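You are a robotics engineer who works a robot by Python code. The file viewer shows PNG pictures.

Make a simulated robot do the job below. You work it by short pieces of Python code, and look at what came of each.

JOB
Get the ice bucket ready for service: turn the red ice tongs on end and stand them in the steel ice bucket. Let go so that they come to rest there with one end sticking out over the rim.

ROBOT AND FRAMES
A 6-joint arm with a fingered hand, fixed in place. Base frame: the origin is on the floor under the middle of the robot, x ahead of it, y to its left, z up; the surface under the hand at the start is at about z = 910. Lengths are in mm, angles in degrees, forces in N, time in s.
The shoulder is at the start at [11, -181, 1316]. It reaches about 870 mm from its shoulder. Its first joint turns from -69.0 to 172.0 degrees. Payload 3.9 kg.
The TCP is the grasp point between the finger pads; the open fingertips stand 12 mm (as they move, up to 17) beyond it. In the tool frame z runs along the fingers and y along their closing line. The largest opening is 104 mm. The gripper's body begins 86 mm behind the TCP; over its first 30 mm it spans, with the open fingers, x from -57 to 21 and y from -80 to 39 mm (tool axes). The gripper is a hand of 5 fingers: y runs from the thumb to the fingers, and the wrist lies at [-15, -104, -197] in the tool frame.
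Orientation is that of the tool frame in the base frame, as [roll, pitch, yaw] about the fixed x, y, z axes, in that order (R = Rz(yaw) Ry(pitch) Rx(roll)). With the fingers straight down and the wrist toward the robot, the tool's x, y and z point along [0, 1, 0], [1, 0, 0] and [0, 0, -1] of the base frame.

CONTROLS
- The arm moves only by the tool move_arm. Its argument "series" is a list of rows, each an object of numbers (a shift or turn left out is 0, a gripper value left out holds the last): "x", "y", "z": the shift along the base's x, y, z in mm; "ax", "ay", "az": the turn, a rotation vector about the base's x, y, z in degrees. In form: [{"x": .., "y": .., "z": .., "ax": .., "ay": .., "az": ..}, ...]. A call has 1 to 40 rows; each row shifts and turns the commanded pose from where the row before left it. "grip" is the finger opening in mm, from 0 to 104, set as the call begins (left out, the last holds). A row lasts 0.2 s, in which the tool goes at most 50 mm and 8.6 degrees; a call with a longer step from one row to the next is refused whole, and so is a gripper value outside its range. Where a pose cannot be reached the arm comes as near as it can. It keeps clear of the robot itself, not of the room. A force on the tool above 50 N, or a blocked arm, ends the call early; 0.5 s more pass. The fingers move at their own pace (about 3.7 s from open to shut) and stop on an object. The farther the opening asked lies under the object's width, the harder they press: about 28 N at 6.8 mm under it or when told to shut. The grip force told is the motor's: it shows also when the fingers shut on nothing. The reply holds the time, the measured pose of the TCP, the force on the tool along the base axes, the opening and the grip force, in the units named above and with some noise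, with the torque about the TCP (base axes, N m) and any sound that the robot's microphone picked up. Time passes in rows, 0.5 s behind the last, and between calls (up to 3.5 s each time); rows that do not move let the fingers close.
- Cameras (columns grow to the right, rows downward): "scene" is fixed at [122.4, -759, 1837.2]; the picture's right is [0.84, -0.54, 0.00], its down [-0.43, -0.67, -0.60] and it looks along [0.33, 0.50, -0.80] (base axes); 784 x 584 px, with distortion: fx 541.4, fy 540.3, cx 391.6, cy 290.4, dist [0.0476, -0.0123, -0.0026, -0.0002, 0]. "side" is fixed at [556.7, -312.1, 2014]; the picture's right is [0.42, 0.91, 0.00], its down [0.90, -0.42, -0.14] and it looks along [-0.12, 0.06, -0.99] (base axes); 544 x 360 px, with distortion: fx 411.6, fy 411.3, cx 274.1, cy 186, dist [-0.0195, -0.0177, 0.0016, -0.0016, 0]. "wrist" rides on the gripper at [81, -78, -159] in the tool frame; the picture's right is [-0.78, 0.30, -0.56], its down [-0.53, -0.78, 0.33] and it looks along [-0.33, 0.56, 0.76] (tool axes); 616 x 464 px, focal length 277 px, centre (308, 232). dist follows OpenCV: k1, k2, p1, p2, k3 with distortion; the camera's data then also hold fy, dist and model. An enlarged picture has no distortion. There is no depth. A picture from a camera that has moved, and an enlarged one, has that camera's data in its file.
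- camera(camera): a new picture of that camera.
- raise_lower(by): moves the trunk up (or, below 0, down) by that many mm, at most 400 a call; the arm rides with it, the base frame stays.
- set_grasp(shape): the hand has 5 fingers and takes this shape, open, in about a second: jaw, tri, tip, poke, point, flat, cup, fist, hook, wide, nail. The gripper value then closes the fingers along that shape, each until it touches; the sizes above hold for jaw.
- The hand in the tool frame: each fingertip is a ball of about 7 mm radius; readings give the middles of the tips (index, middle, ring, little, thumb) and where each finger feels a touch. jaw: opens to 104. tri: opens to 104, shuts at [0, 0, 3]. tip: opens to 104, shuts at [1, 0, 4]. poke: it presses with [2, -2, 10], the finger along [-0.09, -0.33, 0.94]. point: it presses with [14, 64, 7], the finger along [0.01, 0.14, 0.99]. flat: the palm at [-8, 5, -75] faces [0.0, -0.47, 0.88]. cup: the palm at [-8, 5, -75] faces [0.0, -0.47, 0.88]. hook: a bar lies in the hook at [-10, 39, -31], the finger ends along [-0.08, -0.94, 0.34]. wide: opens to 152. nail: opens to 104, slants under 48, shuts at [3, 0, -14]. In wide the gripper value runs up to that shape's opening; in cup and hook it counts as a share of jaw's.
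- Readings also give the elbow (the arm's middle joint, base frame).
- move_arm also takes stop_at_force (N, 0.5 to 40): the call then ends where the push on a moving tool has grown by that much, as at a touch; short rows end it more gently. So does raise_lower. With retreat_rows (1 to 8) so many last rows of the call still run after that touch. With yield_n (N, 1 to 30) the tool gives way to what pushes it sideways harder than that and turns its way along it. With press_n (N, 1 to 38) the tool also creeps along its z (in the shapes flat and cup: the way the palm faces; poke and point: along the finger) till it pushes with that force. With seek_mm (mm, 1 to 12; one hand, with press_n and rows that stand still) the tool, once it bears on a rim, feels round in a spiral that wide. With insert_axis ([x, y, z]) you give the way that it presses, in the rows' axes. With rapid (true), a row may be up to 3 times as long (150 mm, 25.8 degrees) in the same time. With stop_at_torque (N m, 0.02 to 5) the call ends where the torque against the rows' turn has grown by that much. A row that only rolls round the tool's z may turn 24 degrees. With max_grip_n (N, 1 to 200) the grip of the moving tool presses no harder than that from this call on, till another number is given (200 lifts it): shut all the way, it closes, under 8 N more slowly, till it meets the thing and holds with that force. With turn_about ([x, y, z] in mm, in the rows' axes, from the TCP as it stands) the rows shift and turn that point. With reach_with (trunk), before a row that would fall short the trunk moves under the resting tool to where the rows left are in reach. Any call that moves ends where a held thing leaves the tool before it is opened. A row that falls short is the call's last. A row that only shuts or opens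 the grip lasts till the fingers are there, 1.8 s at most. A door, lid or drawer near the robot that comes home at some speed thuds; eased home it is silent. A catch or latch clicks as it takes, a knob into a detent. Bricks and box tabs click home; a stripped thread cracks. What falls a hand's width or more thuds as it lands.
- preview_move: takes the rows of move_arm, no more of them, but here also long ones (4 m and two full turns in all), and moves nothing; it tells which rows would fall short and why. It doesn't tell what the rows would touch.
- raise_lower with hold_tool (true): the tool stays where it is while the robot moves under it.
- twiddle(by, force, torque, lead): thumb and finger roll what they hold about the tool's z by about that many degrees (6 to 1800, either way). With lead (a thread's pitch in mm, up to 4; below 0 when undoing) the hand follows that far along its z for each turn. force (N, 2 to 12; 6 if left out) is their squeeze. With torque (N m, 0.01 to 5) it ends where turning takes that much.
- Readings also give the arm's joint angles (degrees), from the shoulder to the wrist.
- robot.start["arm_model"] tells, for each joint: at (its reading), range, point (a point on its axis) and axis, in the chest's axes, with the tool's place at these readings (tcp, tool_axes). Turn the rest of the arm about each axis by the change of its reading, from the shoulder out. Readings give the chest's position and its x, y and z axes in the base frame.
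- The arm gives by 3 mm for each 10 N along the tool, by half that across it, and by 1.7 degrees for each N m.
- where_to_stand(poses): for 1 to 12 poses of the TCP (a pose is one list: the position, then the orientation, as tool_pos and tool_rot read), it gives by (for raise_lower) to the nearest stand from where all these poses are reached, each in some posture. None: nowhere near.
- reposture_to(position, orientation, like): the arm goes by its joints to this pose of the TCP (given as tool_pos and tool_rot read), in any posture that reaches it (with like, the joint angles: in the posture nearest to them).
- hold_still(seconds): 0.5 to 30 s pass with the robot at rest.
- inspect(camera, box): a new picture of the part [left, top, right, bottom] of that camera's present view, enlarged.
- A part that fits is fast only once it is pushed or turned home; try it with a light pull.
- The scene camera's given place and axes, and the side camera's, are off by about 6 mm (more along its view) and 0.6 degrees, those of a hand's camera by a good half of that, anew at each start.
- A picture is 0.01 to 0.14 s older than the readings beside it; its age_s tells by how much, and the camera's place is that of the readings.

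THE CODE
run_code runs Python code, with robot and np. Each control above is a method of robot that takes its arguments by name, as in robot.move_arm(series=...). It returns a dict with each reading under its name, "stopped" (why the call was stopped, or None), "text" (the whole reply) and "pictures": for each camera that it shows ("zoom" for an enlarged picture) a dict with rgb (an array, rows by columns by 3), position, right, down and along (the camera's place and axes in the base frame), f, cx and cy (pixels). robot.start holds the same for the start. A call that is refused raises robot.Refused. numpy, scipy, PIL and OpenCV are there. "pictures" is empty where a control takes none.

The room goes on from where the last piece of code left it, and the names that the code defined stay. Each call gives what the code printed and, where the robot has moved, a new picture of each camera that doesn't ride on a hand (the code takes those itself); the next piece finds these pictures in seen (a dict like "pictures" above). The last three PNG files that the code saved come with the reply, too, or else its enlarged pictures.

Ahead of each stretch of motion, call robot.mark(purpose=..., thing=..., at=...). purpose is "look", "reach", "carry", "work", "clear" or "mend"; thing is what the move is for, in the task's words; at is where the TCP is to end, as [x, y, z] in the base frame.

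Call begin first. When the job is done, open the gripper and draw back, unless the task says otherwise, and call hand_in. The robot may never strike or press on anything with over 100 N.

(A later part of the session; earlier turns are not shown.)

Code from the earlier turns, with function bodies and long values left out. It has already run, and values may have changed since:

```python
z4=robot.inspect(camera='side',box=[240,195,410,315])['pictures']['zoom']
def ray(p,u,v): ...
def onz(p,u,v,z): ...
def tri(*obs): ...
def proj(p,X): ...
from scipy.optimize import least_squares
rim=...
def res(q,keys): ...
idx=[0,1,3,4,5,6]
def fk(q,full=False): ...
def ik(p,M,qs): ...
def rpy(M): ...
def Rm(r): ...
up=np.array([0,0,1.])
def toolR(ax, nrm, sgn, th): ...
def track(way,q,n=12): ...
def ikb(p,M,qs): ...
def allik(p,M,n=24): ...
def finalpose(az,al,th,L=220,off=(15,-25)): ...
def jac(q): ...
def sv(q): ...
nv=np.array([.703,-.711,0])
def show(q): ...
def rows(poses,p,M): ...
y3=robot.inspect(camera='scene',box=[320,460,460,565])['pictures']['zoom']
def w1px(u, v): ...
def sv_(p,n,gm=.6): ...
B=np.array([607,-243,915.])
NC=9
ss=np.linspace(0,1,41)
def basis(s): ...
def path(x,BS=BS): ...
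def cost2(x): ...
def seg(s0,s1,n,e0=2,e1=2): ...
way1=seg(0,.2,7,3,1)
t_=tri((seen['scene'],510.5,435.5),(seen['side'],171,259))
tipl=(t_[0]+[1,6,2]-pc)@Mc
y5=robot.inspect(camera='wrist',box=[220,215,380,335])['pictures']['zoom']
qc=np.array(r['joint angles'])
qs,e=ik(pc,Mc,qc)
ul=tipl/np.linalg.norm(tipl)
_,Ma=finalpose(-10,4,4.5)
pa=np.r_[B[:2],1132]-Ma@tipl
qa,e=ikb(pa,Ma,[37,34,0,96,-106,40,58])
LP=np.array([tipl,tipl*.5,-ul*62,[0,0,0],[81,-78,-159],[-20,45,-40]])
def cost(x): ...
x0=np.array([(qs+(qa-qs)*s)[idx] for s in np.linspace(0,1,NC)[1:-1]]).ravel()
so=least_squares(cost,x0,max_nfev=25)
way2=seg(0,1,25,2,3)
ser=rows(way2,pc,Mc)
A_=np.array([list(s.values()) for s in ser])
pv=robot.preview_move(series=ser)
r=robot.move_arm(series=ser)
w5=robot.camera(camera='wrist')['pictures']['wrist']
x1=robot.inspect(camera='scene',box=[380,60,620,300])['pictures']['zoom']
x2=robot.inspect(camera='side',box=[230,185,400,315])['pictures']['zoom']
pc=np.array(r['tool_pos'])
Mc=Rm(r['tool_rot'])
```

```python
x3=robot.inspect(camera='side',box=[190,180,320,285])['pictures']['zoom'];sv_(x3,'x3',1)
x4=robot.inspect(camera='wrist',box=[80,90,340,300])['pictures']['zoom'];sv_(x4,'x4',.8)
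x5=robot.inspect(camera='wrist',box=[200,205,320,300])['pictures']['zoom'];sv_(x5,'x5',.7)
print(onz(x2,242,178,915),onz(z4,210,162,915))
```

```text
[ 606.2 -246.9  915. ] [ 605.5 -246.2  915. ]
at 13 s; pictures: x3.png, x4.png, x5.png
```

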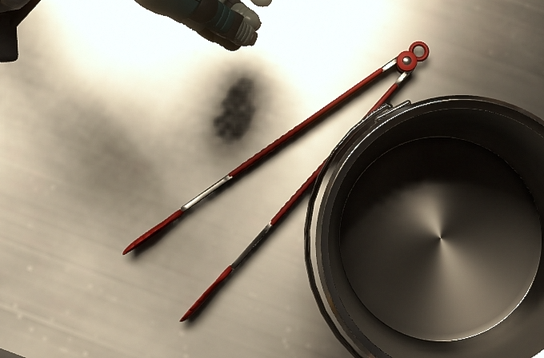

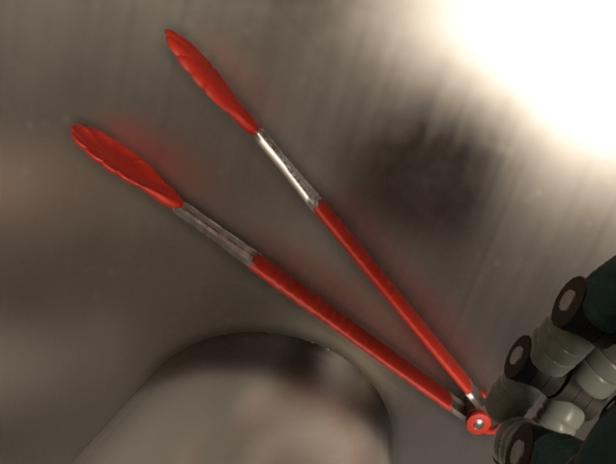

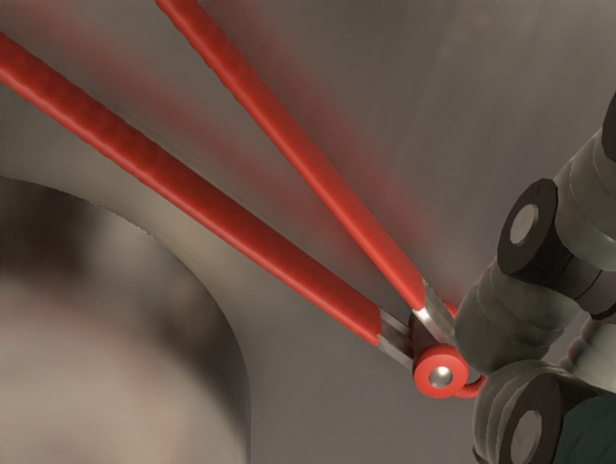

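```python
SC=seen['scene']
print('hinge',tri((x5,441,375),(x3,406.5,61)),onz(x5,441,375,941),onz(x3,406.5,61,941))
print('ring',onz(x3,419.5,50.5,927))
print('tipL',tri((x4,72,128),(x3,181,321)),tri((x4,72,128),(SC,507.5,368)),onz(x4,72,128,927),onz(x3,181,321,927),onz(SC,507.5,368,927))
print('tipR',tri((x4,166,30),(x3,123,253)),tri((x4,166,30),(SC,488,391)),onz(x4,166,30,927),onz(x3,123,253,927),onz(SC,488,391,927))
base=np.array([onz(x4,u,v,912) for u,v in [(160,365),(200,342),(250,332),(300,338),(345,360),(375,390)]]);print(base)
s=least_squares(lambda q:np.hypot(*(base[:,:2]-q[:2]).T)-q[2],[607,-243,80]);print(s.x)
rim['w5']=(w5,[(7,415),(20,378),(60,352),(120,341),(180,352),(230,378),(251,410),(240,442),(20,452)])
for z in (1088,1095,1100):
    s=least_squares(lambda q:res([q[0],q[1],z,q[2]],['w5']),[607,-243,96]);print(z,s.x,np.std(s.fun))
s=least_squares(res,[600,-230,1100,100],args=(['w5','z5'],));print(s.x,np.std(s.fun))
```

```text
hinge (array([ 470.6, -212.5,  941.6]), [2.4, 2.4]) [ 468.7 -210.9  941. ] [ 472.7 -213.5  941. ]
ring [ 468.5 -199.5  927. ]
tipL (array([ 577.9, -452.3,  927.9]), [0.5, 0.5]) (array([ 586.5, -452.8,  911.2]), [0.4, 0.4]) [ 578.3 -451.9  927. ] [ 578. -453.  927.] [ 578.1 -458.1  927. ]
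tipR (array([ 512.7, -472.2,  927.2]), [0.1, 0.1]) (array([ 517.3, -473.5,  920.6]), [2.2, 2.2]) [ 512.8 -472.3  927. ] [ 512.7 -472.2  927. ] [ 516.8 -475.6  927. ]
[[ 631.1 -319.5  912. ]
 [ 601.5 -323.   912. ]
 [ 572.  -316.4  912. ]
 [ 547.9 -300.2  912. ]
 [ 531.3 -274.7  912. ]
 [ 525.1 -246.4  912. ]]
[ 605.  -243.5   80.1]
1088 [ 623.2 -228.8  102.9] 2.0133082359560173
1095 [ 614.  -237.1   98.8] 1.9315139373388812
1100 [ 607.4 -243.    95.8] 1.873089438326826
[ 605.9 -242.4 1099.5   96.1] 2.3896780803795856
at 13 s; pictures: none, as the robot has not moved
```

```python
B=np.array([606,-243,915.]);H=np.array([470,-212,927.]);a=np.array([.289,-.957,0]);a/=np.linalg.norm(a);m=np.cross(up,a)
print('knuckle at 48:',[((onz(y3,420-24,487-22,z)-np.array([241.4,-546.2,929.5]))@Rm([179.9,12.1,-17.0])).round() for z in (950,965,980)])
def azv(d): return np.array([np.cos(np.radians(d)),np.sin(np.radians(d)),0])
a2=azv(-61);g2=H+a*30-m*40
Mg=toolR(a2,-up,-1,0)
for q in allik(g2,Mg,40): print('grasp',q,fk(q,True)[2][3],round(sv(q),2))
def finalB(az,al,L=233,off=(5,0),th=0):
    l=azv(az);al=np.radians(al)
    ax=-(up*np.cos(al)+l*np.sin(al));nr=l*np.cos(al)-up*np.sin(al)
    Mf=toolR(ax,nr,-1,th);return B+l*off[0]+Mf[:,1]*off[1]-ax*L,Mf
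for az in (20,50,80,110):
    pf,Mf=finalB(az,17)
    for q in allik(pf,Mf,16): print('final',az,q,fk(q,True)[2][3],round(sv(q),2))
    pf,Mf=finalB(az,10)
    for q in allik(pf+up*215,Mf,16): print('  above',az,q,fk(q,True)[2][3],round(sv(q),2))
```

```text
knuckle at 48: [array([ -6.,  57., -20.]), array([-10.,  60., -34.]), array([-14.,  63., -49.])]
grasp [  4.6  20.3   0.  117.2  34.5 -84.1 -16.1] [  64.8 -296.3 1008.7] -1.64
grasp [   5.7   39.     0.   100.  -125.6   68.9  156.4] [  65.8 -389.7 1062.7] 1.93
grasp [ -63.   146.1    0.    97.9  -78.8  -18.1 -161.2] [ 270.6 -366.1 1412.5] 0.55
final 20 [ 27.8  -8.3   0.   91.  -33.4 -45.5 102. ] [ 189.8 -133.4 1039.5] -1.6
  above 20 [ 48.3  -8.7   0.  103.7 -26.1 -70.2  90.6] [ 275.1 -131.2 1119.5] -2.16
final 50 [ 25.7   5.1   0.  102.1  18.7 -51.9  69.1] [ 180.5 -210.6 1031.2] -2.1
final 50 [  26.4   23.6    0.    89.7 -138.7   41.  -116.9] [ 172.3 -313.7 1056.8] 1.33
  above 50 [ 46.8  11.4   0.  110.4  22.5 -74.2  82.8] [ 267.7 -246.7 1114.3] -2.05
  above 50 [  47.5   31.7    0.    96.9 -136.2   61.2 -100.6] [ 238.8 -355.4 1146.8] 1.87
final 80 [ 30.2  21.1   0.   95.8  66.9 -61.4  43.6] [ 192.  -300.3 1063.3] -1.79
final 80 [  32.4   24.8    0.    71.3  -95.9   56.8 -162.3] [ 196.6 -320.4 1077.3] 1.69
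  above 80 [ 51.1  27.9   0.   98.5  70.8 -71.9  65.3] [ 257.4 -336.1 1154.2] -1.97
  above 80 [  53.4   31.2    0.    73.8  -97.6   67.9 -138.5] [ 256.2 -352.7 1169.8] 1.87
final 110 [ 45.3  24.2   0.   70.3  92.6 -87.9  17.6] [ 246.5 -316.8 1123.6] -1.43
  above 110 [  70.9   25.5    0.    37.8  -87.5   96.3 -166.6] [ 303.6 -323.8 1245.3] 1.14
  above 110 [ 67.5  27.3   0.   66.1  97.2 -94.   38.6] [ 294.5 -333.3 1229.7] -1.31
at 13 s; pictures: none, as the robot has not moved
```

```python
qc=np.array(r['joint angles']);print(fk(qc)[0],pc)
def hand_spheres(op):
    h=op/2+7;k=40+ (op/104)*24   # knuckle centre
    S_=[]
    for x,dz in ((6,0),(-11,0),(-28,-3),(-43,-18)):
        S_+= [(x,h,3+dz,7.5),(x*1.1,(h+k)/2+3,-12+dz*.8,9),(x*1.15+2,k,-36+dz*.5,10),(x*1.15+2,(k+25)/2,-60,11)]
    S_+=[(0,-h,2,8),(0,-(h+20+op*.35)/2-3,-25,11),(0,-35-op*.12,-55,16),(0,-35,-85,18)]
    for x in (5,-18,-41):
        S_+=[(x,22,-82,17),(x,-5,-100,17),(x,-32,-120,17)]
    S_+=[(-15,-65,-148,32),(-15,-104,-197,50),(81,-78,-159,24),(50,-85,-170,8)]
    return np.array(S_,float)
def bucket_d(W):
    # distance to the bucket's shell (wall, rim with bail)
    rr_=np.hypot(*(W[:,:2]-B[:2]).T);z=W[:,2]
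    zz=np.clip(z,910,1097);rw=79.5+(zz-910)*(10/180)
    d1=np.hypot(rr_-rw,z-zz)-1
    d2=np.hypot(rr_-np.clip(rr_,86,97),z-np.clip(z,1082,1099))
    d3=np.hypot(rr_-np.clip(rr_,90,104),z-np.clip(z,1045,1085))
    return np.minimum(d1,np.minimum(d2,d3))
def clear(p,M,op):
    S_=hand_spheres(op);W=p+S_[:,:3]@M.T;d=bucket_d(W)-S_[:,3];i=d.argmin()
    return round(d[i],1),int(i),round((W[:,2]-S_[:,3]).min()),round((W[:,2]+S_[:,3]).max())
Mn=toolR(a,-up,-1,0)
for off in ([-110,0,60],[-150,0,100],[-110,0,200],[-150,-30,160]):
    ppre=H+m*off[0]+a*off[1]+up*off[2]
    qp,e=ikb(ppre,Mn,[4.6,20,0,117,34.5,-84,-16]);print(off,ppre,qp,e)
    for s in np.linspace(0,1,11):
        q=qc+(qp-qc)*s;p,M,pts=fk(q,True);print('  ',p.round(),clear(p,M,0),pts[5].round(),(p+M@[81,-78,-159]).round())
```

```text
[ 421.2 -313.8 1107.5] [ 420.7 -317.8 1104.5]
[-110, 0, 60] [ 364.7 -243.8  987. ] [ -6.1  24.6   0.  139.8  27.5 -91.3   5.5] 2.5860235439909556e-13
   [ 421. -314. 1108.] (np.float64(84.1), 16, 1085, 1360) [ 337. -353. 1311.] [ 396. -428. 1263.]
   [ 440. -221. 1152.] (np.float64(72.5), 0, 1112, 1353) [ 326. -339. 1304.] [ 400. -387. 1245.]
   [ 446. -162. 1225.] (np.float64(123.8), 2, 1171, 1347) [ 316. -329. 1297.] [ 398. -351. 1233.]
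   [ 449. -152. 1302.] (np.float64(158.4), 31, 1202, 1339) [ 307. -324. 1289.] [ 392. -322. 1226.]
   [ 459. -186. 1357.] (np.float64(154.8), 31, 1194, 1389) [ 299. -322. 1280.] [ 383. -300. 1218.]
   [ 479. -244. 1368.] (np.float64(153.6), 31, 1185, 1412) [ 293. -320. 1269.] [ 373. -282. 1209.]
   [ 499. -301. 1328.] (np.float64(154.4), 31, 1172, 1393) [ 288. -319. 1254.] [ 360. -267. 1196.]
   [ 507. -334. 1247.] (np.float64(140.9), 16, 1156, 1329) [ 284. -316. 1238.] [ 345. -250. 1180.]
   [ 490. -330. 1147.] (np.float64(53.1), 0, 1133, 1270) [ 280. -310. 1220.] [ 324. -230. 1165.]
   [ 442. -295. 1053.] (np.float64(32.7), 2, 1041, 1252) [ 275. -301. 1202.] [ 298. -209. 1153.]
   [ 365. -244.  987.] (np.float64(79.4), 14, 976, 1234) [ 269. -288. 1184.] [ 267. -189. 1146.]
[-150, 0, 100] [ 326.4 -255.4 1027. ] [-36.1  91.4   0.  144.   25.4 -45.7  62.8] 22.084063751271955
   [ 421. -314. 1108.] (np.float64(84.1), 16, 1085, 1360) [ 337. -353. 1311.] [ 396. -428. 1263.]
   [ 416. -259. 1125.] (np.float64(83.8), 0, 1094, 1356) [ 319. -347. 1306.] [ 379. -409. 1243.]
   [ 406. -212. 1152.] (np.float64(105.5), 0, 1115, 1352) [ 304. -343. 1302.] [ 360. -387. 1223.]
   [ 399. -178. 1185.] (np.float64(134.9), 0, 1148, 1348) [ 293. -338. 1299.] [ 336. -361. 1204.]
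   [ 400. -161. 1214.] (np.float64(158.5), 0, 1167, 1344) [ 284. -335. 1294.] [ 311. -333. 1191.]
   [ 410. -159. 1230.] (np.float64(163.4), 16, 1162, 1338) [ 278. -331. 1288.] [ 285. -302. 1186.]
   [ 425. -170. 1226.] (np.float64(147.4), 16, 1163, 1330) [ 274. -326. 1279.] [ 264. -273. 1187.]
   [ 436. -188. 1196.] (np.float64(114.0), 16, 1169, 1318) [ 271. -321. 1267.] [ 250. -247. 1193.]
   [ 432. -210. 1144.] (np.float64(75.2), 8, 1131, 1302) [ 267. -315. 1252.] [ 245. -226. 1197.]
   [ 403. -232. 1078.] (np.float64(61.1), 9, 1066, 1283) [ 260. -307. 1233.] [ 247. -210. 1192.]
   [ 344. -254. 1014.] (np.float64(100.1), 14, 1004, 1262) [ 251. -299. 1212.] [ 248. -199. 1174.]
[-110, 0, 200] [ 364.7 -243.8 1127. ] [  19.9   33.9    0.   144.    48.2 -114.9   22. ] 21.11493028959737
   [ 421. -314. 1108.] (np.float64(84.1), 16, 1085, 1360) [ 337. -353. 1311.] [ 396. -428. 1263.]
   [ 448. -217. 1183.] (np.float64(86.8), 1, 1140, 1372) [ 323. -340. 1323.] [ 400. -387. 1266.]
   [ 450. -163. 1288.] (np.float64(164.2), 2, 1230, 1383) [ 311. -332. 1334.] [ 398. -350. 1274.]
   [ 444. -165. 1391.] (np.float64(204.3), 31, 1262, 1416) [ 301. -329. 1342.] [ 391. -320. 1286.]
   [ 447. -212. 1461.] (np.float64(214.9), 31, 1273, 1492) [ 294. -329. 1347.] [ 382. -295. 1297.]
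   [ 466. -277. 1476.] (np.float64(225.9), 31, 1282, 1521) [ 290. -329. 1349.] [ 371. -276. 1306.]
   [ 494. -326. 1437.] (np.float64(234.7), 31, 1287, 1504) [ 289. -328. 1348.] [ 361. -260. 1311.]
   [ 512. -340. 1359.] (np.float64(240.8), 31, 1287, 1440) [ 290. -325. 1344.] [ 350. -244. 1311.]
   [ 504. -317. 1267.] (np.float64(156.9), 16, 1252, 1389) [ 292. -317. 1339.] [ 336. -226. 1306.]
   [ 458. -276. 1183.] (np.float64(88.1), 0, 1171, 1382) [ 294. -305. 1332.] [ 317. -207. 1298.]
   [ 383. -244. 1126.] (np.float64(90.5), 10, 1115, 1376) [ 294. -288. 1326.] [ 290. -189. 1288.]
[-150, -30, 160] [ 317.7 -226.6 1087. ] [  11.5   23.9    0.   144.    36.5 -115.    12.8] 57.095981593362524
   [ 421. -314. 1108.] (np.float64(84.1), 16, 1085, 1360) [ 337. -353. 1311.] [ 396. -428. 1263.]
   [ 448. -215. 1174.] (np.float64(81.3), 1, 1131, 1364) [ 325. -337. 1315.] [ 402. -384. 1258.]
   [ 453. -159. 1272.] (np.float64(150.0), 2, 1214, 1368) [ 313. -328. 1318.] [ 401. -346. 1260.]
   [ 450. -160. 1369.] (np.float64(185.1), 31, 1242, 1393) [ 303. -322. 1320.] [ 395. -316. 1266.]
   [ 455. -209. 1433.] (np.float64(189.8), 31, 1246, 1463) [ 296. -320. 1320.] [ 387. -293. 1270.]
   [ 472. -277. 1441.] (np.float64(194.2), 31, 1247, 1486) [ 291. -318. 1316.] [ 377. -274. 1271.]
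   [ 496. -331. 1394.] (np.float64(197.0), 31, 1244, 1461) [ 289. -316. 1311.] [ 367. -257. 1268.]
   [ 509. -347. 1308.] (np.float64(200.1), 31, 1237, 1392) [ 288. -312. 1302.] [ 354. -239. 1261.]
   [ 495. -323. 1210.] (np.float64(105.8), 16, 1196, 1343) [ 288. -304. 1293.] [ 336. -218. 1252.]
   [ 446. -275. 1126.] (np.float64(54.2), 1, 1114, 1333) [ 288. -293. 1283.] [ 312. -197. 1243.]
   [ 368. -232. 1071.] (np.float64(74.6), 14, 1060, 1325) [ 287. -277. 1275.] [ 281. -178. 1237.]
at 13 s; pictures: none, as the robot has not moved
```

```python
def tiplow(p,M,tl):
    u=tl/np.linalg.norm(tl);w_=np.array([0,0,1.])-u*u[2];w_/=np.linalg.norm(w_);v=np.cross(w_,u)
    c=p+M@(tl-28*u);return c[2]-np.sqrt((28*(M@u)[2])**2+(16*(M@w_)[2])**2+(7*(M@v)[2])**2)
HS=hand_spheres(12)
def plan_raise(qs,tl,qe0,x0=None,nfev=25):
    u=tl/np.linalg.norm(tl);p0_,M0_=fk(qs);z0=tiplow(p0_,M0_,tl)
    def pth(x,BS=BS):
        C=np.zeros((NC,7));C[0]=qs;C[1:][:,idx]=x.reshape(-1,6);return BS@C
    TL=np.array([tl,tl*.66,tl*.33,[0,0,0],-u*45])
    def cst(x):
        Q=pth(x);PM=[fk(q) for q in Q];W=np.array([p+TL@M.T for p,M in PM]);R=[]
        be=np.degrees(np.arcsin([-(M@u)[2] for p,M in PM]))
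        R+=list((np.diff(Q,2,axis=0)*4).ravel())+list((np.diff(Q,axis=0)*.5).ravel())
        R+=list((np.diff(W[:,[0,3]],2,axis=0)*1.).ravel())+list((np.diff(W[:,0],axis=0)*.4).ravel())+list((np.diff(W[:,3],axis=0)*.1).ravel())
        R+=list(.5*(be-(be[0]+(80-be[0])*ss)))
        R+=[2*(tiplow(p,M,tl)-z0-(3*s+7*s**3)) for (p,M),s in zip(PM,ss)]
        R+=list(3*np.maximum(0,-Q[:,5]-108))+list(3*np.maximum(0,Q[:,3]-135))+list(1*np.maximum(0,14-Q[:,1]))
        for (p,M),w_ in zip(PM,W):
            X=p+HS[:,:3]@M.T
            R+=[max(0,24-(bucket_d(X)-HS[:,3]).min()),max(0,(X@nv+HS[:,3]).max()-740)*.5,max(0,40-bucket_d(w_).min())]
        R+=list(.15*(Q[-1]-qe0))
        return np.array(R)
    if x0 is None: x0=np.array([(qs+(qe0-qs)*s)[idx] for s in np.linspace(0,1,NC)[1:]]).ravel()
    so=least_squares(cst,x0,max_nfev=nfev);return pth,so.x
def report(Q,tl):
    u=tl/np.linalg.norm(tl)
    for q in Q:
        p,M,pts=fk(q,True);X=p+HS[:,:3]@M.T
        print(q[idx].round(),'sv%.2f'%sv(q),'tcp',p.round(),'tip',(p+M@tl).round(),'low %.0f'%tiplow(p,M,tl),'beta %.0f'%np.degrees(np.arcsin(-(M@u)[2])),'az %.0f'%np.degrees(np.arctan2(M[1,2],M[0,2])),'clr',float(clear(p,M,12)[0]),'n %.0f'%(X@nv+HS[:,3]).max(),'elb',pts[3].round())
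a2=azv(-64);Mg=toolR(a2,-up,-1,0);g2=H+a*30-m*40;g2[2]=926
qg,e=ikb(g2,Mg,[4.6,20,0,117,34.5,-84,-16]);tl=np.array([-231,25,0.])
_,Me=finalB(80,8);qe0,e2=ikb(np.array([510,-390,1148.]),Me,[20,30,0,100,60,-70,50]);print(qg,e,qe0,e2)
pth,xs=plan_raise(qg,tl,qe0);report(pth(xs)[::4],tl)
for off in ([-110,0,80],[-100,0,100],[-95,0,120],[-110,30,90],[-110,-20,90]):
  for yw in (-73,-64):
    ppre=H+m*off[0]+a*off[1]+up*off[2];Mn=toolR(azv(yw),-up,-1,0)
    qp,e=ikb(ppre,Mn,[4.6,20,0,117,34.5,-84,-16])
    print(off,yw,qp,round(e,1),min(clear(*fk(qc+(qp-qc)*s),0)[0] for s in np.linspace(0,1,60)))
```

```text
[  4.1  19.1   0.  117.5  31.6 -83.9 -13.9] 3.1891360944031124e-13 [ 12.7  65.2   0.   81.5 138.7 -52.6  11.3] 2.8756187759328954e-13
[  4.  19. 118.  32. -84. -14.] sv-1.64 tcp [ 440. -252.  926.] tip [ 564. -449.  926.] low 910 beta 0 az -107 clr 17.5 n 558 elb [  63. -290. 1006.]
[  6.  30. 119.  48. -87.  -8.] sv-1.45 tcp [ 425. -262.  952.] tip [ 559. -450.  923.] low 910 beta 7 az 138 clr 26.0 n 558 elb [  68. -348. 1034.]
[  8.  40. 117.  64. -87.  -3.] sv-1.36 tcp [ 418. -271.  981.] tip [ 552. -450.  920.] low 911 beta 15 az 137 clr 27.9 n 579 elb [  77. -392. 1068.]
[ 12.  47. 113.  78. -86.   0.] sv-1.31 tcp [ 416. -279. 1011.] tip [ 545. -449.  918.] low 911 beta 23 az 132 clr 25.1 n 610 elb [  85. -422. 1099.]
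[ 14.  52. 108.  91. -84.   2.] sv-1.28 tcp [ 421. -288. 1039.] tip [ 538. -448.  917.] low 912 beta 32 az 125 clr 24.9 n 639 elb [  89. -442. 1125.]
[ 16.  56. 102. 101. -80.   3.] sv-1.26 tcp [ 432. -299. 1065.] tip [ 532. -447.  916.] low 912 beta 40 az 117 clr 23.9 n 665 elb [  91. -455. 1145.]
[ 17.  58.  97. 110. -76.   5.] sv-1.23 tcp [ 447. -312. 1088.] tip [ 529. -444.  916.] low 913 beta 48 az 109 clr 28.8 n 686 elb [  91. -463. 1158.]
[ 18.  60.  91. 117. -72.   7.] sv-1.21 tcp [ 463. -328. 1109.] tip [ 526. -442.  916.] low 914 beta 56 az 102 clr 35.9 n 702 elb [  89. -468. 1168.]
[ 18.  62.  87. 123. -68.   9.] sv-1.18 tcp [ 480. -347. 1126.] tip [ 524. -439.  917.] low 916 beta 64 az 96 clr 46.7 n 714 elb [  88. -472. 1174.]
[ 17.  63.  82. 129. -64.  11.] sv-1.15 tcp [ 494. -369. 1139.] tip [ 523. -436.  918.] low 918 beta 72 az 90 clr 60.3 n 723 elb [  85. -475. 1179.]
[ 17.  63.  79. 134. -60.  13.] sv-1.12 tcp [ 507. -392. 1148.] tip [ 523. -434.  920.] low 920 beta 79 az 84 clr 74.6 n 728 elb [  83. -477. 1182.]
[-110, 0, 80] -73 [ -4.2  27.3   0.  141.8  30.1 -93.9   8.5] 0.0 34.6
[-110, 0, 80] -64 [ -5.7  37.1   0.  140.9  41.1 -86.7   6.8] 0.0 30.9
[-100, 0, 100] -73 [  1.   25.6   0.  141.8  30.9 -99.3   8.6] 0.0 35.7
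[-100, 0, 100] -64 [ -0.5  35.5   0.  141.   42.4 -91.9   7.2] 0.0 32.4
[-95, 0, 120] -73 [   5.    25.7    0.   142.4   32.6 -103.4    9.9] 0.0 40.8
[-95, 0, 120] -64 [  3.3  36.    0.  141.6  44.6 -95.3   9.1] 0.0 37.7
[-110, 30, 90] -73 [ -7.7  46.5   0.  140.2  40.2 -81.   19.3] 0.0 37.5
[-110, 30, 90] -64 [ -9.8  56.3   0.  138.7  49.6 -71.3  15. ] 0.0 35.3
[-110, -20, 90] -73 [  -0.7   16.6    0.   143.8   23.9 -102.8    2.6] 0.0 40.0
[-110, -20, 90] -64 [ -2.2  27.3   0.  143.4  36.4 -96.5   3.2] 0.0 35.8
at 13 s; pictures: none, as the robot has not moved
```

```python
Mn=toolR(azv(-69),-up,-1,0);ppre=H-m*100+a*0+up*112
qp,e=ikb(ppre,Mn,[4.6,20,0,117,34.5,-84,-16]);print(qp,e,min(clear(*fk(qc+(qp-qc)*s),0)[0] for s in np.linspace(0,1,60)))
g2=H+a*28-m*38
robot.mark(purpose='mend',thing='red ice tongs',at=[float(v) for v in g2])
r=robot.reposture_to(position=[float(v) for v in ppre],orientation=[float(v) for v in rpy(Mn)],like=[float(v) for v in qp]);print(r['text'])
pc=np.array(r['tool_pos']);Mc=Rm(r['tool_rot'])
w6=robot.camera(camera='wrist')['pictures']['wrist'];sv_(w6,'w6',.8)
print(proj(w6,np.array([H+up*14])))
```

```text
[  1.6  31.9   0.  142.5  38.1 -97.2  10.4] 3.467302417585478e-13 38.8
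t: 19.3
tool_pos: [375.2, -242.0, 1038.6]
tool_rot: [179.9, 0.0, 110.9]
force: [0.0, 1.0, 0.5]
ft_torque: [-0.01, -0.02, 0.02]
width: 0.2
gripper_force: 3.6
shape: jaw
fingertips: [[6.0, 5.4, 4.1], [-11.1, 2.8, 3.8], [-28.2, 2.9, 0.3], [-42.8, 4.6, -11.5], [0.5, -4.3, 2.0]]
joint angles: [2.6, 30.1, 0.0, 142.7, 37.0, -99.1, 9.5]
elbow: [51.7, -348.1, 1030.0]
trunk travel left (down, up): [-418.0, 40.0]
chest position: [-30.1, -3.2, 1315.8]
chest axes: [[1.0, 0.0, -0.0051], [0.0, 1.0, 0.0028], [0.0051, -0.0028, 1.0]]
[[289.2 226.3]]
at 19 s; pictures: scene, side, w6.png
```

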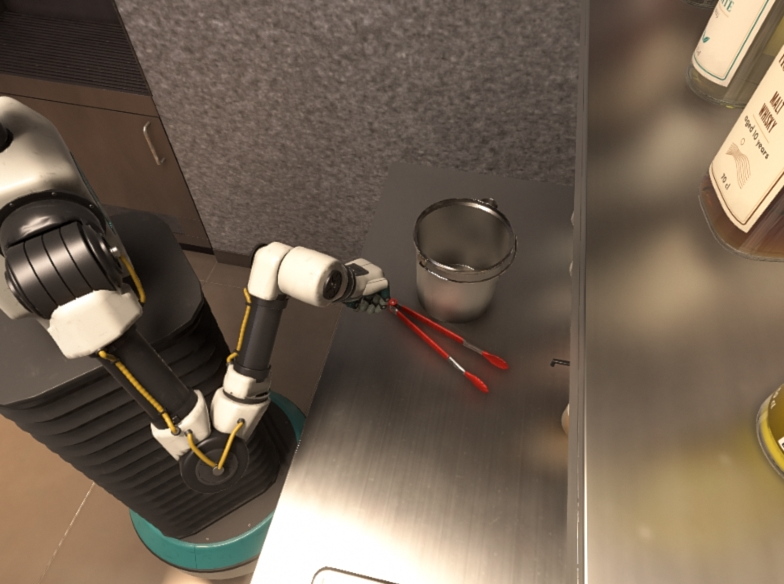

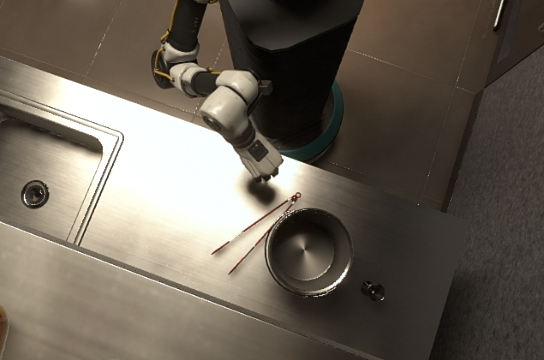

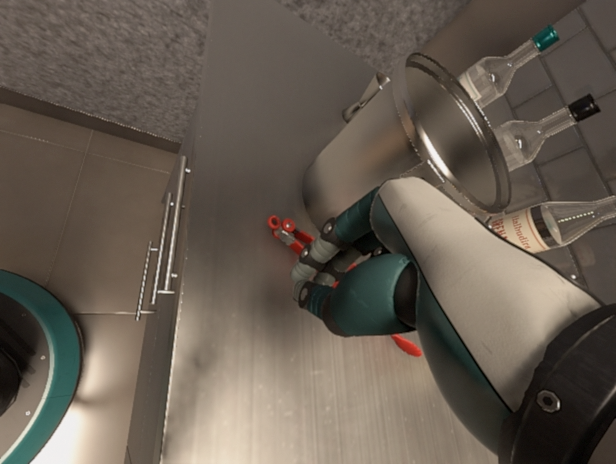

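```python
x6=robot.inspect(camera='wrist',box=[250,150,370,260])['pictures']['zoom'];sv_(x6,'x6',.8)
Mg=toolR(azv(-69),-up,-1,0);ph=g2-m*7;ph[2]=958
u_=np.linspace(0,1,19)[1:];u_=u_*u_*(3-2*u_)
way=[(pc+(ph-pc)*np.array([s**1.3,s**1.3,s]),Mg) for s in u_]
print([float(clear(p,M,104)[0]) for p,M in way])
r=robot.move_arm(series=rows(way,pc,Mc),grip=104);print(r['text'])
pc=np.array(r['tool_pos']);Mc=Rm(r['tool_rot'])
x7=robot.inspect(camera='wrist',box=[240,160,400,280])['pictures']['zoom'];sv_(x7,'x7',.6)
x8=robot.inspect(camera='scene',box=[350,260,470,350])['pictures']['zoom'];sv_(x8,'x8',.7)
```

```text
[41.3, 40.7, 39.4, 37.5, 34.8, 31.4, 27.4, 22.9, 18.1, 14.4, 13.2, 14.6, 15.5, 11.5, 8.1, 5.5, 3.9, 3.3]
t: 23.3
tool_pos: [435.3, -251.0, 959.0]
tool_rot: [179.8, 0.1, 110.9]
force: [0.1, -0.2, 0.8]
ft_torque: [-0.01, -0.02, -0.01]
width: 97.1
gripper_force: 0.0
shape: jaw
fingertips: [[6.8, 57.5, 2.9], [-10.7, 59.5, 4.4], [-27.1, 58.8, 0.2], [-43.4, 56.2, -19.3], [0.7, -60.6, 1.0]]
joint angles: [5.3, 17.8, 0.0, 123.3, 27.4, -89.6, -7.3]
elbow: [69.4, -280.7, 1003.4]
joints allow a turn about the tool's z of: [50.0, -70.0]
trunk travel left (down, up): [-418.0, 40.0]
chest position: [-29.8, -2.9, 1315.9]
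chest axes: [[1.0, 0.0, -0.0053], [0.0, 1.0, 0.0026], [0.0053, -0.0026, 1.0]]
at 24 s; pictures: scene, side, x6.png, x7.png, x8.png
```

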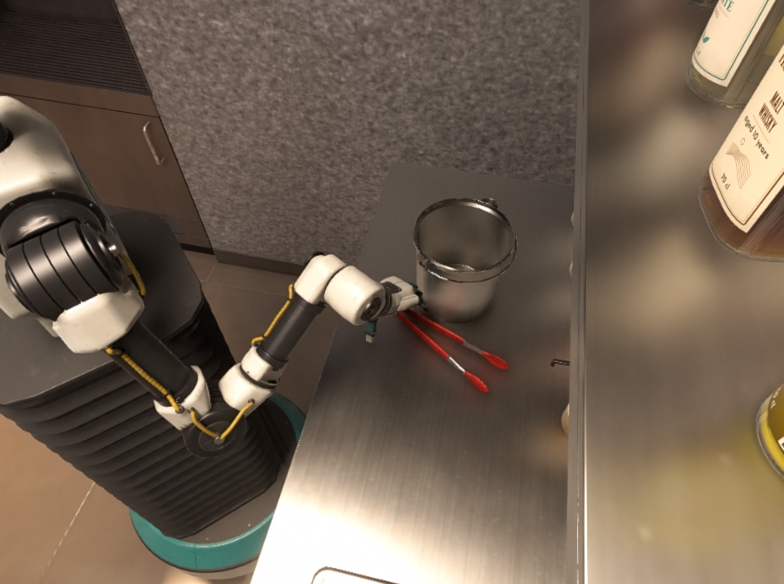

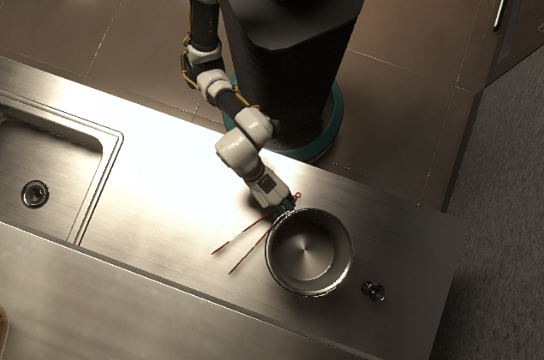

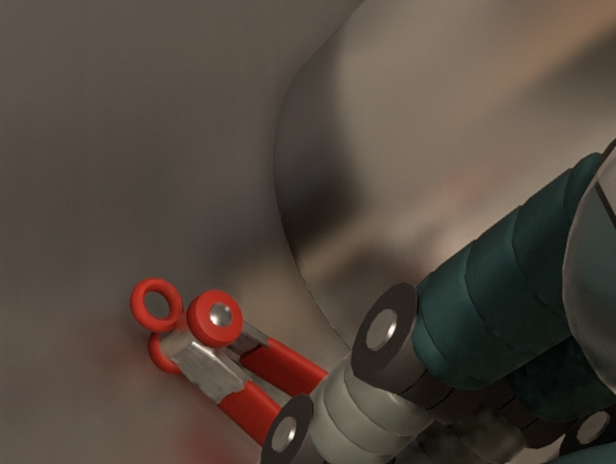

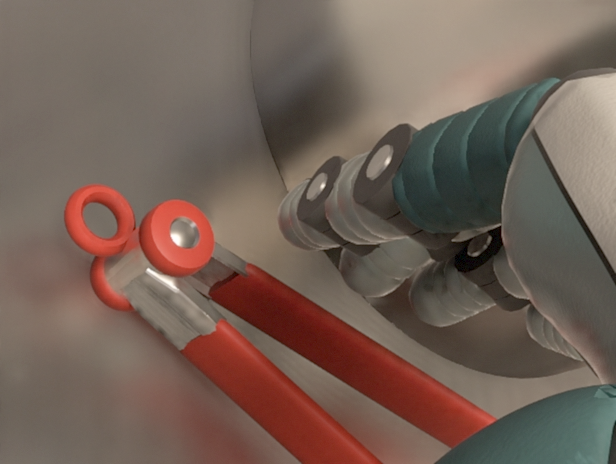

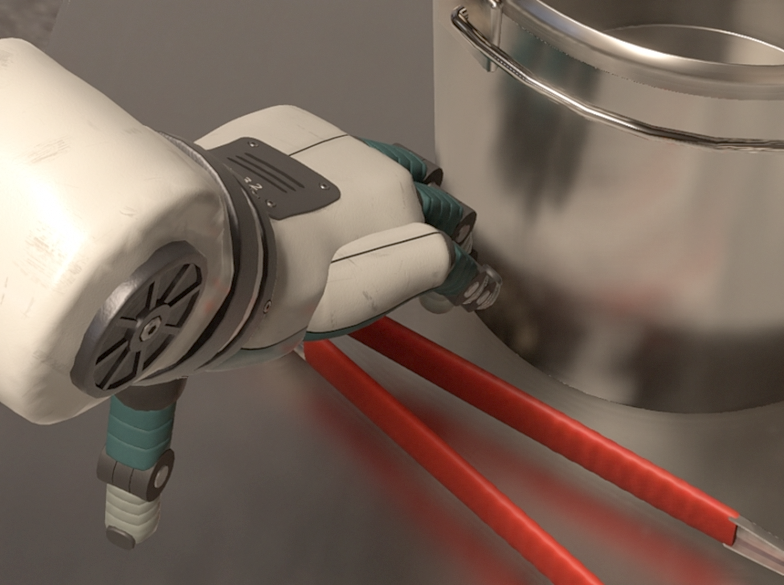

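```python
print('hinge top',tri((x7,184,232),(x6,220,315),(x5,441,375)),tri((x7,184,232),(x5,441,375)),tri((x7,184,232),(x6,220,315)))
print('ring',tri((x7,100,220),(x6,156,305)))
print('L0',tri((x7,247,268),(x6,269,341),(x5,380,341)),'R0',tri((x7,217,324),(x6,244,385),(x5,417,310)))
FT=pc+np.array(r['fingertips'])@Mc.T;print(proj(x7,FT))
loc=lambda X:np.array([(X-H)@a,(X-H)@m,X[2]]).round(1)
print('tips s,d',[loc(x) for x in FT])
for z in (934,937): print('left arm top outer edge',[loc(onz(x7,u,v,z)) for u,v in ((249,263),(370,339),(495,416))],'right',[loc(onz(x7,u,v,z)) for u,v in ((220,320),(380,461))])
print('base',[loc(onz(x7,u,v,912)) for u,v in ((252,50),(262,125),(286,188),(430,350),(480,372),(530,378),(570,372))])
```

```text
hinge top (array([ 469.4, -210.7,  942.1]), [0.3, 0.9, 1.1]) (array([ 469.1, -210.7,  941.7]), [0.7, 0.7]) (array([ 482. , -211.2,  926.8]), [0.3, 0.3])
ring (array([ 465.3, -197.4,  928.2]), [0.4, 0.4])
L0 (array([ 481.3, -225.8,  936.8]), [0.3, 1.1, 1.1]) R0 (array([ 467.2, -230.2,  934.5]), [0.3, 0.2, 0.1])
[[308.6 217. ]
 [368.7 257.5]
 [436.  293.9]
 [554.  315.1]
 [130.7 831.6]]
tips s,d [array([ 16.4,  12.4, 956.3]), array([ 33.7,  15.6, 954.8]), array([ 50.1,  16.1, 959.1]), array([ 66.5,  14.6, 978.6]), array([  30.9, -105. ,  957.8])]
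left arm top outer edge [array([ 17.1,  10.4, 934. ]), array([ 52.8,  14.8, 934. ]), array([ 93.9,  20.3, 934. ])] right [array([ 16.9,  -6.6, 934. ]), array([ 66.2, -11. , 934. ])]
left arm top outer edge [array([ 16. ,   8.1, 937. ]), array([ 51.1,  12.4, 937. ]), array([ 91.5,  17.8, 937. ])] right [array([ 15.8,  -8.6, 937. ]), array([ 64.3, -13. , 937. ])]
base [array([ -1.4,  86.3, 912. ]), array([ 11.2,  66.8, 912. ]), array([ 25.3,  54.8, 912. ]), array([ 83.9,  42.3, 912. ]), array([102.1,  47.6, 912. ]), array([119.8,  58. , 912. ]), array([134. ,  70.4, 912. ])]
at 24 s; pictures: none, as the robot has not moved
```

```python
g2=pc+m*8+a*4;g2[2]=927.5
robot.mark(purpose='mend',thing='red ice tongs',at=[float(v) for v in g2])
way=[]
for s in np.linspace(0,1,8)[1:]:
    k=1-(1-s)**2;way.append((pc+(g2-pc)*np.array([k,k,s]),Mc))
r=robot.move_arm(series=rows(way,pc,Mc),stop_at_force=4);print(r['text'])
x7=robot.inspect(camera='wrist',box=[240,160,400,280])['pictures']['zoom'];sv_(x7,'x7',.6)
if r['stopped'] is None:
    r=robot.move_arm(series=[{}]*19,grip=0);print(r['text'])
    x8=robot.inspect(camera='wrist',box=[230,200,390,320])['pictures']['zoom'];sv_(x8,'x8',.6)
    x9=robot.inspect(camera='scene',box=[330,270,530,420])['pictures']['zoom'];sv_(x9,'x9',.7)
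```

```text
t: 26.1
tool_pos: [444.2, -252.5, 927.6]
tool_rot: [179.8, 0.1, 110.9]
force: [-0.1, 0.3, 0.6]
ft_torque: [0.04, 0.03, -0.04]
width: 94.4
gripper_force: 0.2
shape: jaw
fingertips: [[6.1, 58.0, 2.9], [-10.7, 59.5, 4.4], [-27.1, 58.8, 0.2], [-43.4, 56.2, -19.3], [0.7, -60.6, 1.0]]
touch: [[5.5, 49.9, -6.8], -, -, -, -]
joint angles: [4.5, 16.2, 0.0, 118.1, 26.1, -84.5, -10.5]
elbow: [65.1, -272.4, 1001.6]
joints allow a turn about the tool's z of: [40.0, -70.0]
trunk travel left (down, up): [-418.0, 40.0]
chest position: [-29.6, -2.8, 1315.9]
chest axes: [[1.0, 0.0, -0.0054], [0.0, 1.0, 0.0025], [0.0054, -0.0025, 1.0]]
t: 32.7
tool_pos: [443.2, -254.1, 928.7]
tool_rot: [179.7, 0.1, 111.1]
force: [0.2, -1.1, 1.2]
mean force: [0.47, -0.19, 0.85]
ft_torque: [0.02, -0.02, 0.14]
width: 28.2
gripper_force: 28.0
shape: jaw
fingertips: [[6.3, 29.4, 3.7], [-10.9, 28.7, 4.5], [-26.9, 29.6, -0.2], [-42.3, 41.4, -12.4], [2.8, 5.9, -5.3]]
touch: [[5.8, 24.7, 4.0], [-10.0, 24.7, 3.7], [-27.3, 25.2, 0.4], -, [3.3, 10.9, -4.0]]
joint angles: [4.4, 16.4, 0.0, 118.2, 26.4, -84.5, -10.5]
elbow: [63.4, -275.9, 1001.4]
joints allow a turn about the tool's z of: [40.0, -70.0]
trunk travel left (down, up): [-418.0, 40.0]
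chest position: [-29.9, -3.0, 1315.9]
chest axes: [[1.0, 0.0, -0.0053], [0.0, 1.0, 0.0026], [0.0053, -0.0026, 1.0]]
at 33 s; pictures: scene, side, x7.png, x8.png, x9.png
```

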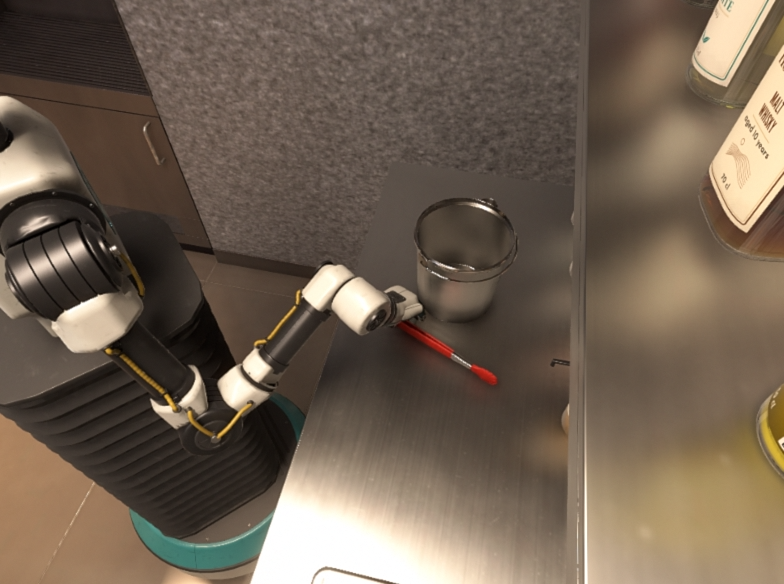

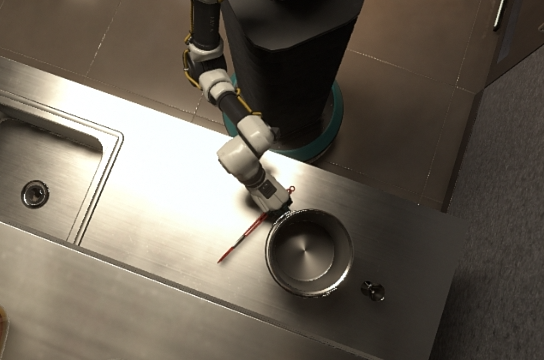

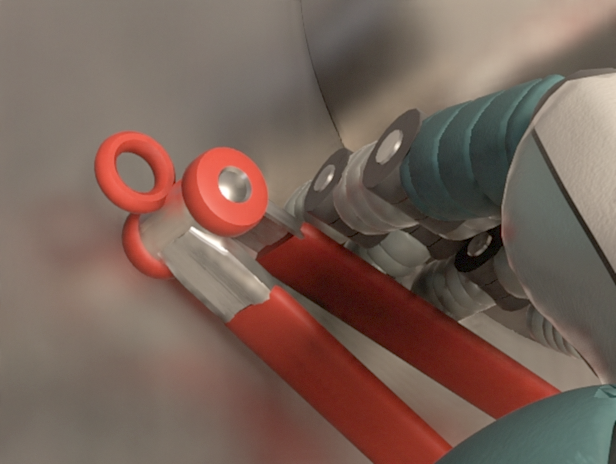

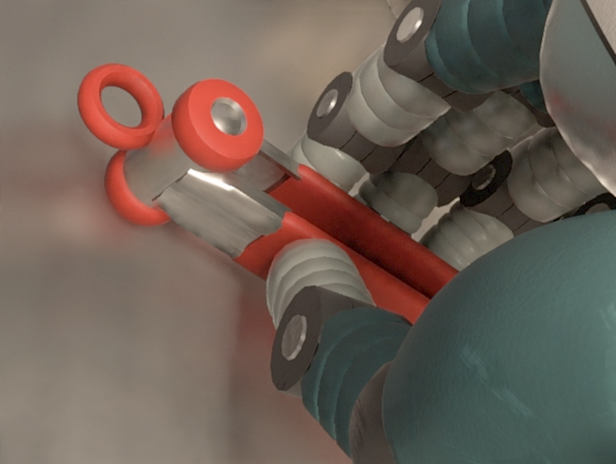

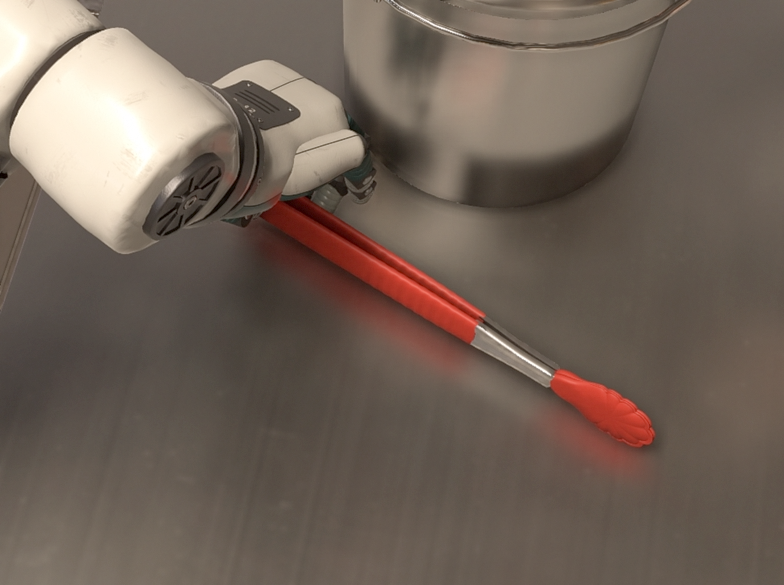

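```python
pc=np.array(r['tool_pos']);Mc=Rm(r['tool_rot'])
print('hinge in tool',(onz(x8,228,116,942)-pc)@Mc,'tip',(onz(seen['side'],218.5,262.5,927)-pc)@Mc)
d=Mc[:,1]*14+np.array([0,0,-.5])
robot.mark(purpose='mend',thing='red ice tongs',at=[float(v) for v in pc+d])
ser=[{}]*2+[dict(x=d[0]/4,y=d[1]/4,z=d[2]/4)]*4+[{}]
r=robot.move_arm(series=ser,grip=36,stop_at_force=6);print(r['text'])
x7=robot.inspect(camera='wrist',box=[230,210,390,330])['pictures']['zoom'];sv_(x7,'x7',.6)
x9=robot.inspect(camera='scene',box=[330,270,530,420])['pictures']['zoom'];sv_(x9,'x9',.7)
```

```text
hinge in tool [ 31.8  20.7 -13.2] tip [-230.6   14.8    2.2]
t: 34.8
tool_pos: [456.7, -248.0, 926.9]
tool_rot: [179.9, 0.1, 110.9]
force: [-0.1, 0.4, -0.3]
ft_torque: [0.01, 0.01, 0.02]
width: 35.5
gripper_force: 0.2
shape: jaw
fingertips: [[5.9, 25.2, 3.6], [-10.6, 24.7, 3.7], [-27.4, 26.0, 0.1], [-42.1, 28.0, -12.3], [0.3, -26.4, 2.8]]
joint angles: [7.0, 14.1, 0.0, 115.6, 24.6, -85.1, -11.9]
elbow: [77.3, -262.6, 1001.5]
joints allow a turn about the tool's z of: [50.0, -70.0]
trunk travel left (down, up): [-418.0, 40.0]
chest position: [-28.8, -3.9, 1313.1]
chest axes: [[1.0, 0.0, -0.0055], [0.0, 1.0, 0.0025], [0.0055, -0.0025, 1.0]]
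at 35 s; pictures: scene, side, x7.png, x9.png
```

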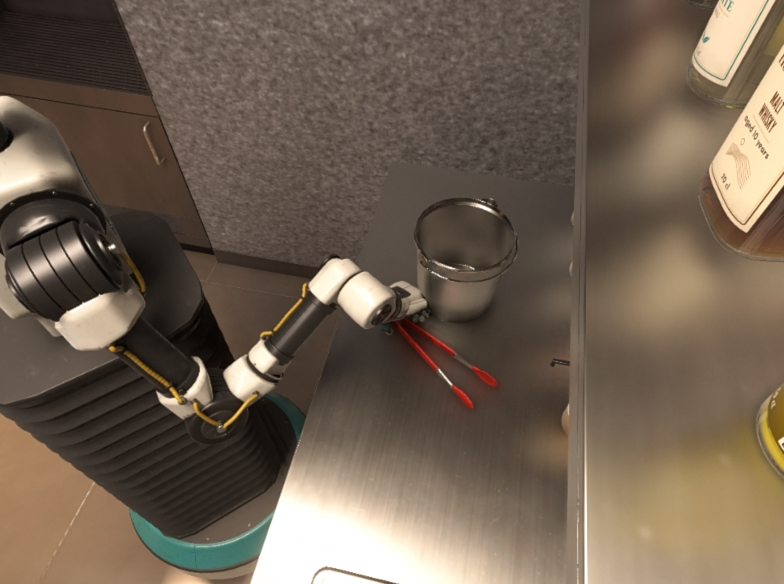

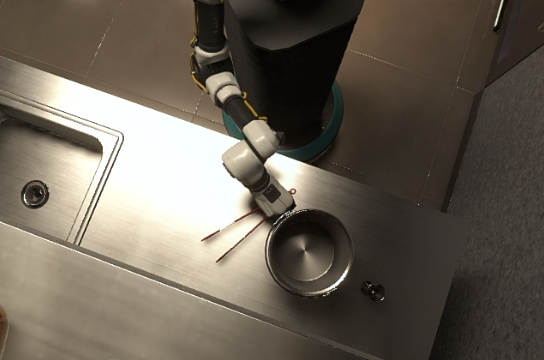

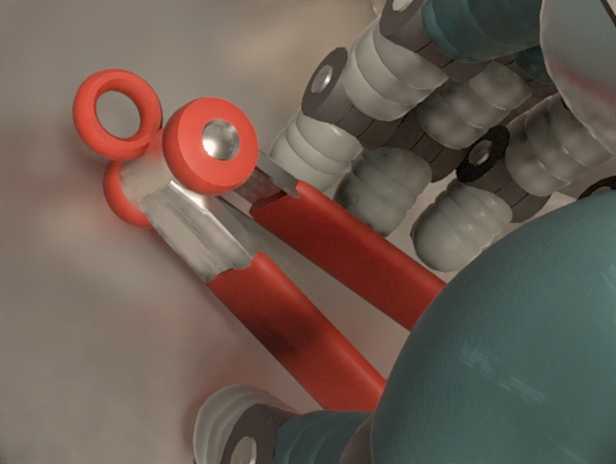

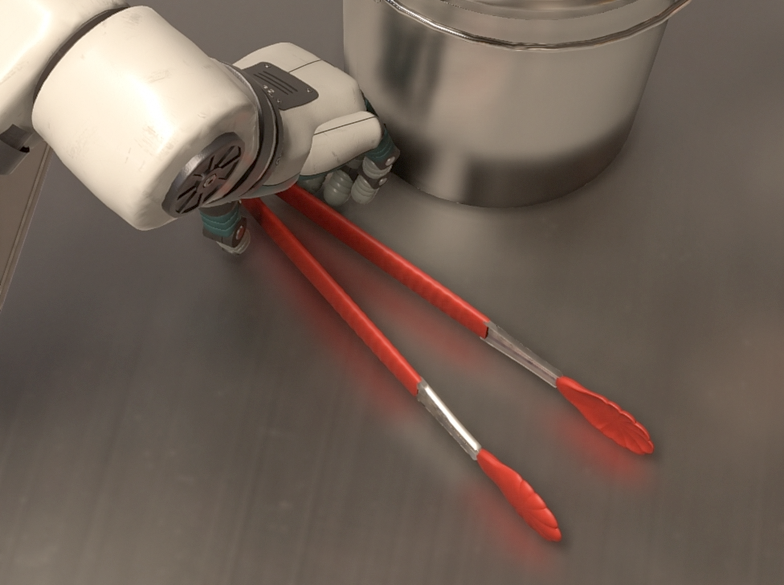

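```python
r=robot.move_arm(series=[{}],grip=0);print(r['text'])
pc=np.array(r['tool_pos']);Mc=Rm(r['tool_rot'])
x8=robot.inspect(camera='wrist',box=[230,210,390,330])['pictures']['zoom'];sv_(x8,'x8',.6)
x9=robot.inspect(camera='scene',box=[330,270,530,420])['pictures']['zoom'];sv_(x9,'x9',.7)
x3b=robot.inspect(camera='side',box=[190,180,320,285])['pictures']['zoom'];sv_(x3b,'x3b',1)
```

```text
t: 36.3
tool_pos: [456.5, -248.1, 926.4]
tool_rot: [179.8, 0.1, 110.9]
force: [0.1, -0.4, 0.2]
mean force: [0.25, 0.09, -0.05]
ft_torque: [0.03, 0.0, 0.06]
width: 15.8
gripper_force: 28.1
shape: jaw
fingertips: [[5.9, 16.0, 3.3], [-10.9, 14.8, 2.8], [-27.4, 13.2, 0.3], [-42.2, 14.9, -11.6], [-1.1, -9.2, 0.9]]
touch: [[6.1, 11.7, 3.3], [-9.9, 10.0, 2.8], [-27.1, 7.8, -1.1], -, [-0.8, -3.2, 1.7]]
joint angles: [6.9, 14.1, 0.0, 115.6, 24.7, -85.1, -12.0]
elbow: [78.2, -258.9, 997.8]
joints allow a turn about the tool's z of: [50.0, -70.0]
trunk travel left (down, up): [-418.0, 40.0]
chest position: [-28.8, -4.0, 1313.1]
chest axes: [[1.0, 0.0, -0.0056], [0.0, 1.0, 0.0026], [0.0056, -0.0026, 1.0]]
at 36 s; pictures: scene, side, x8.png, x9.png, x3b.png
```

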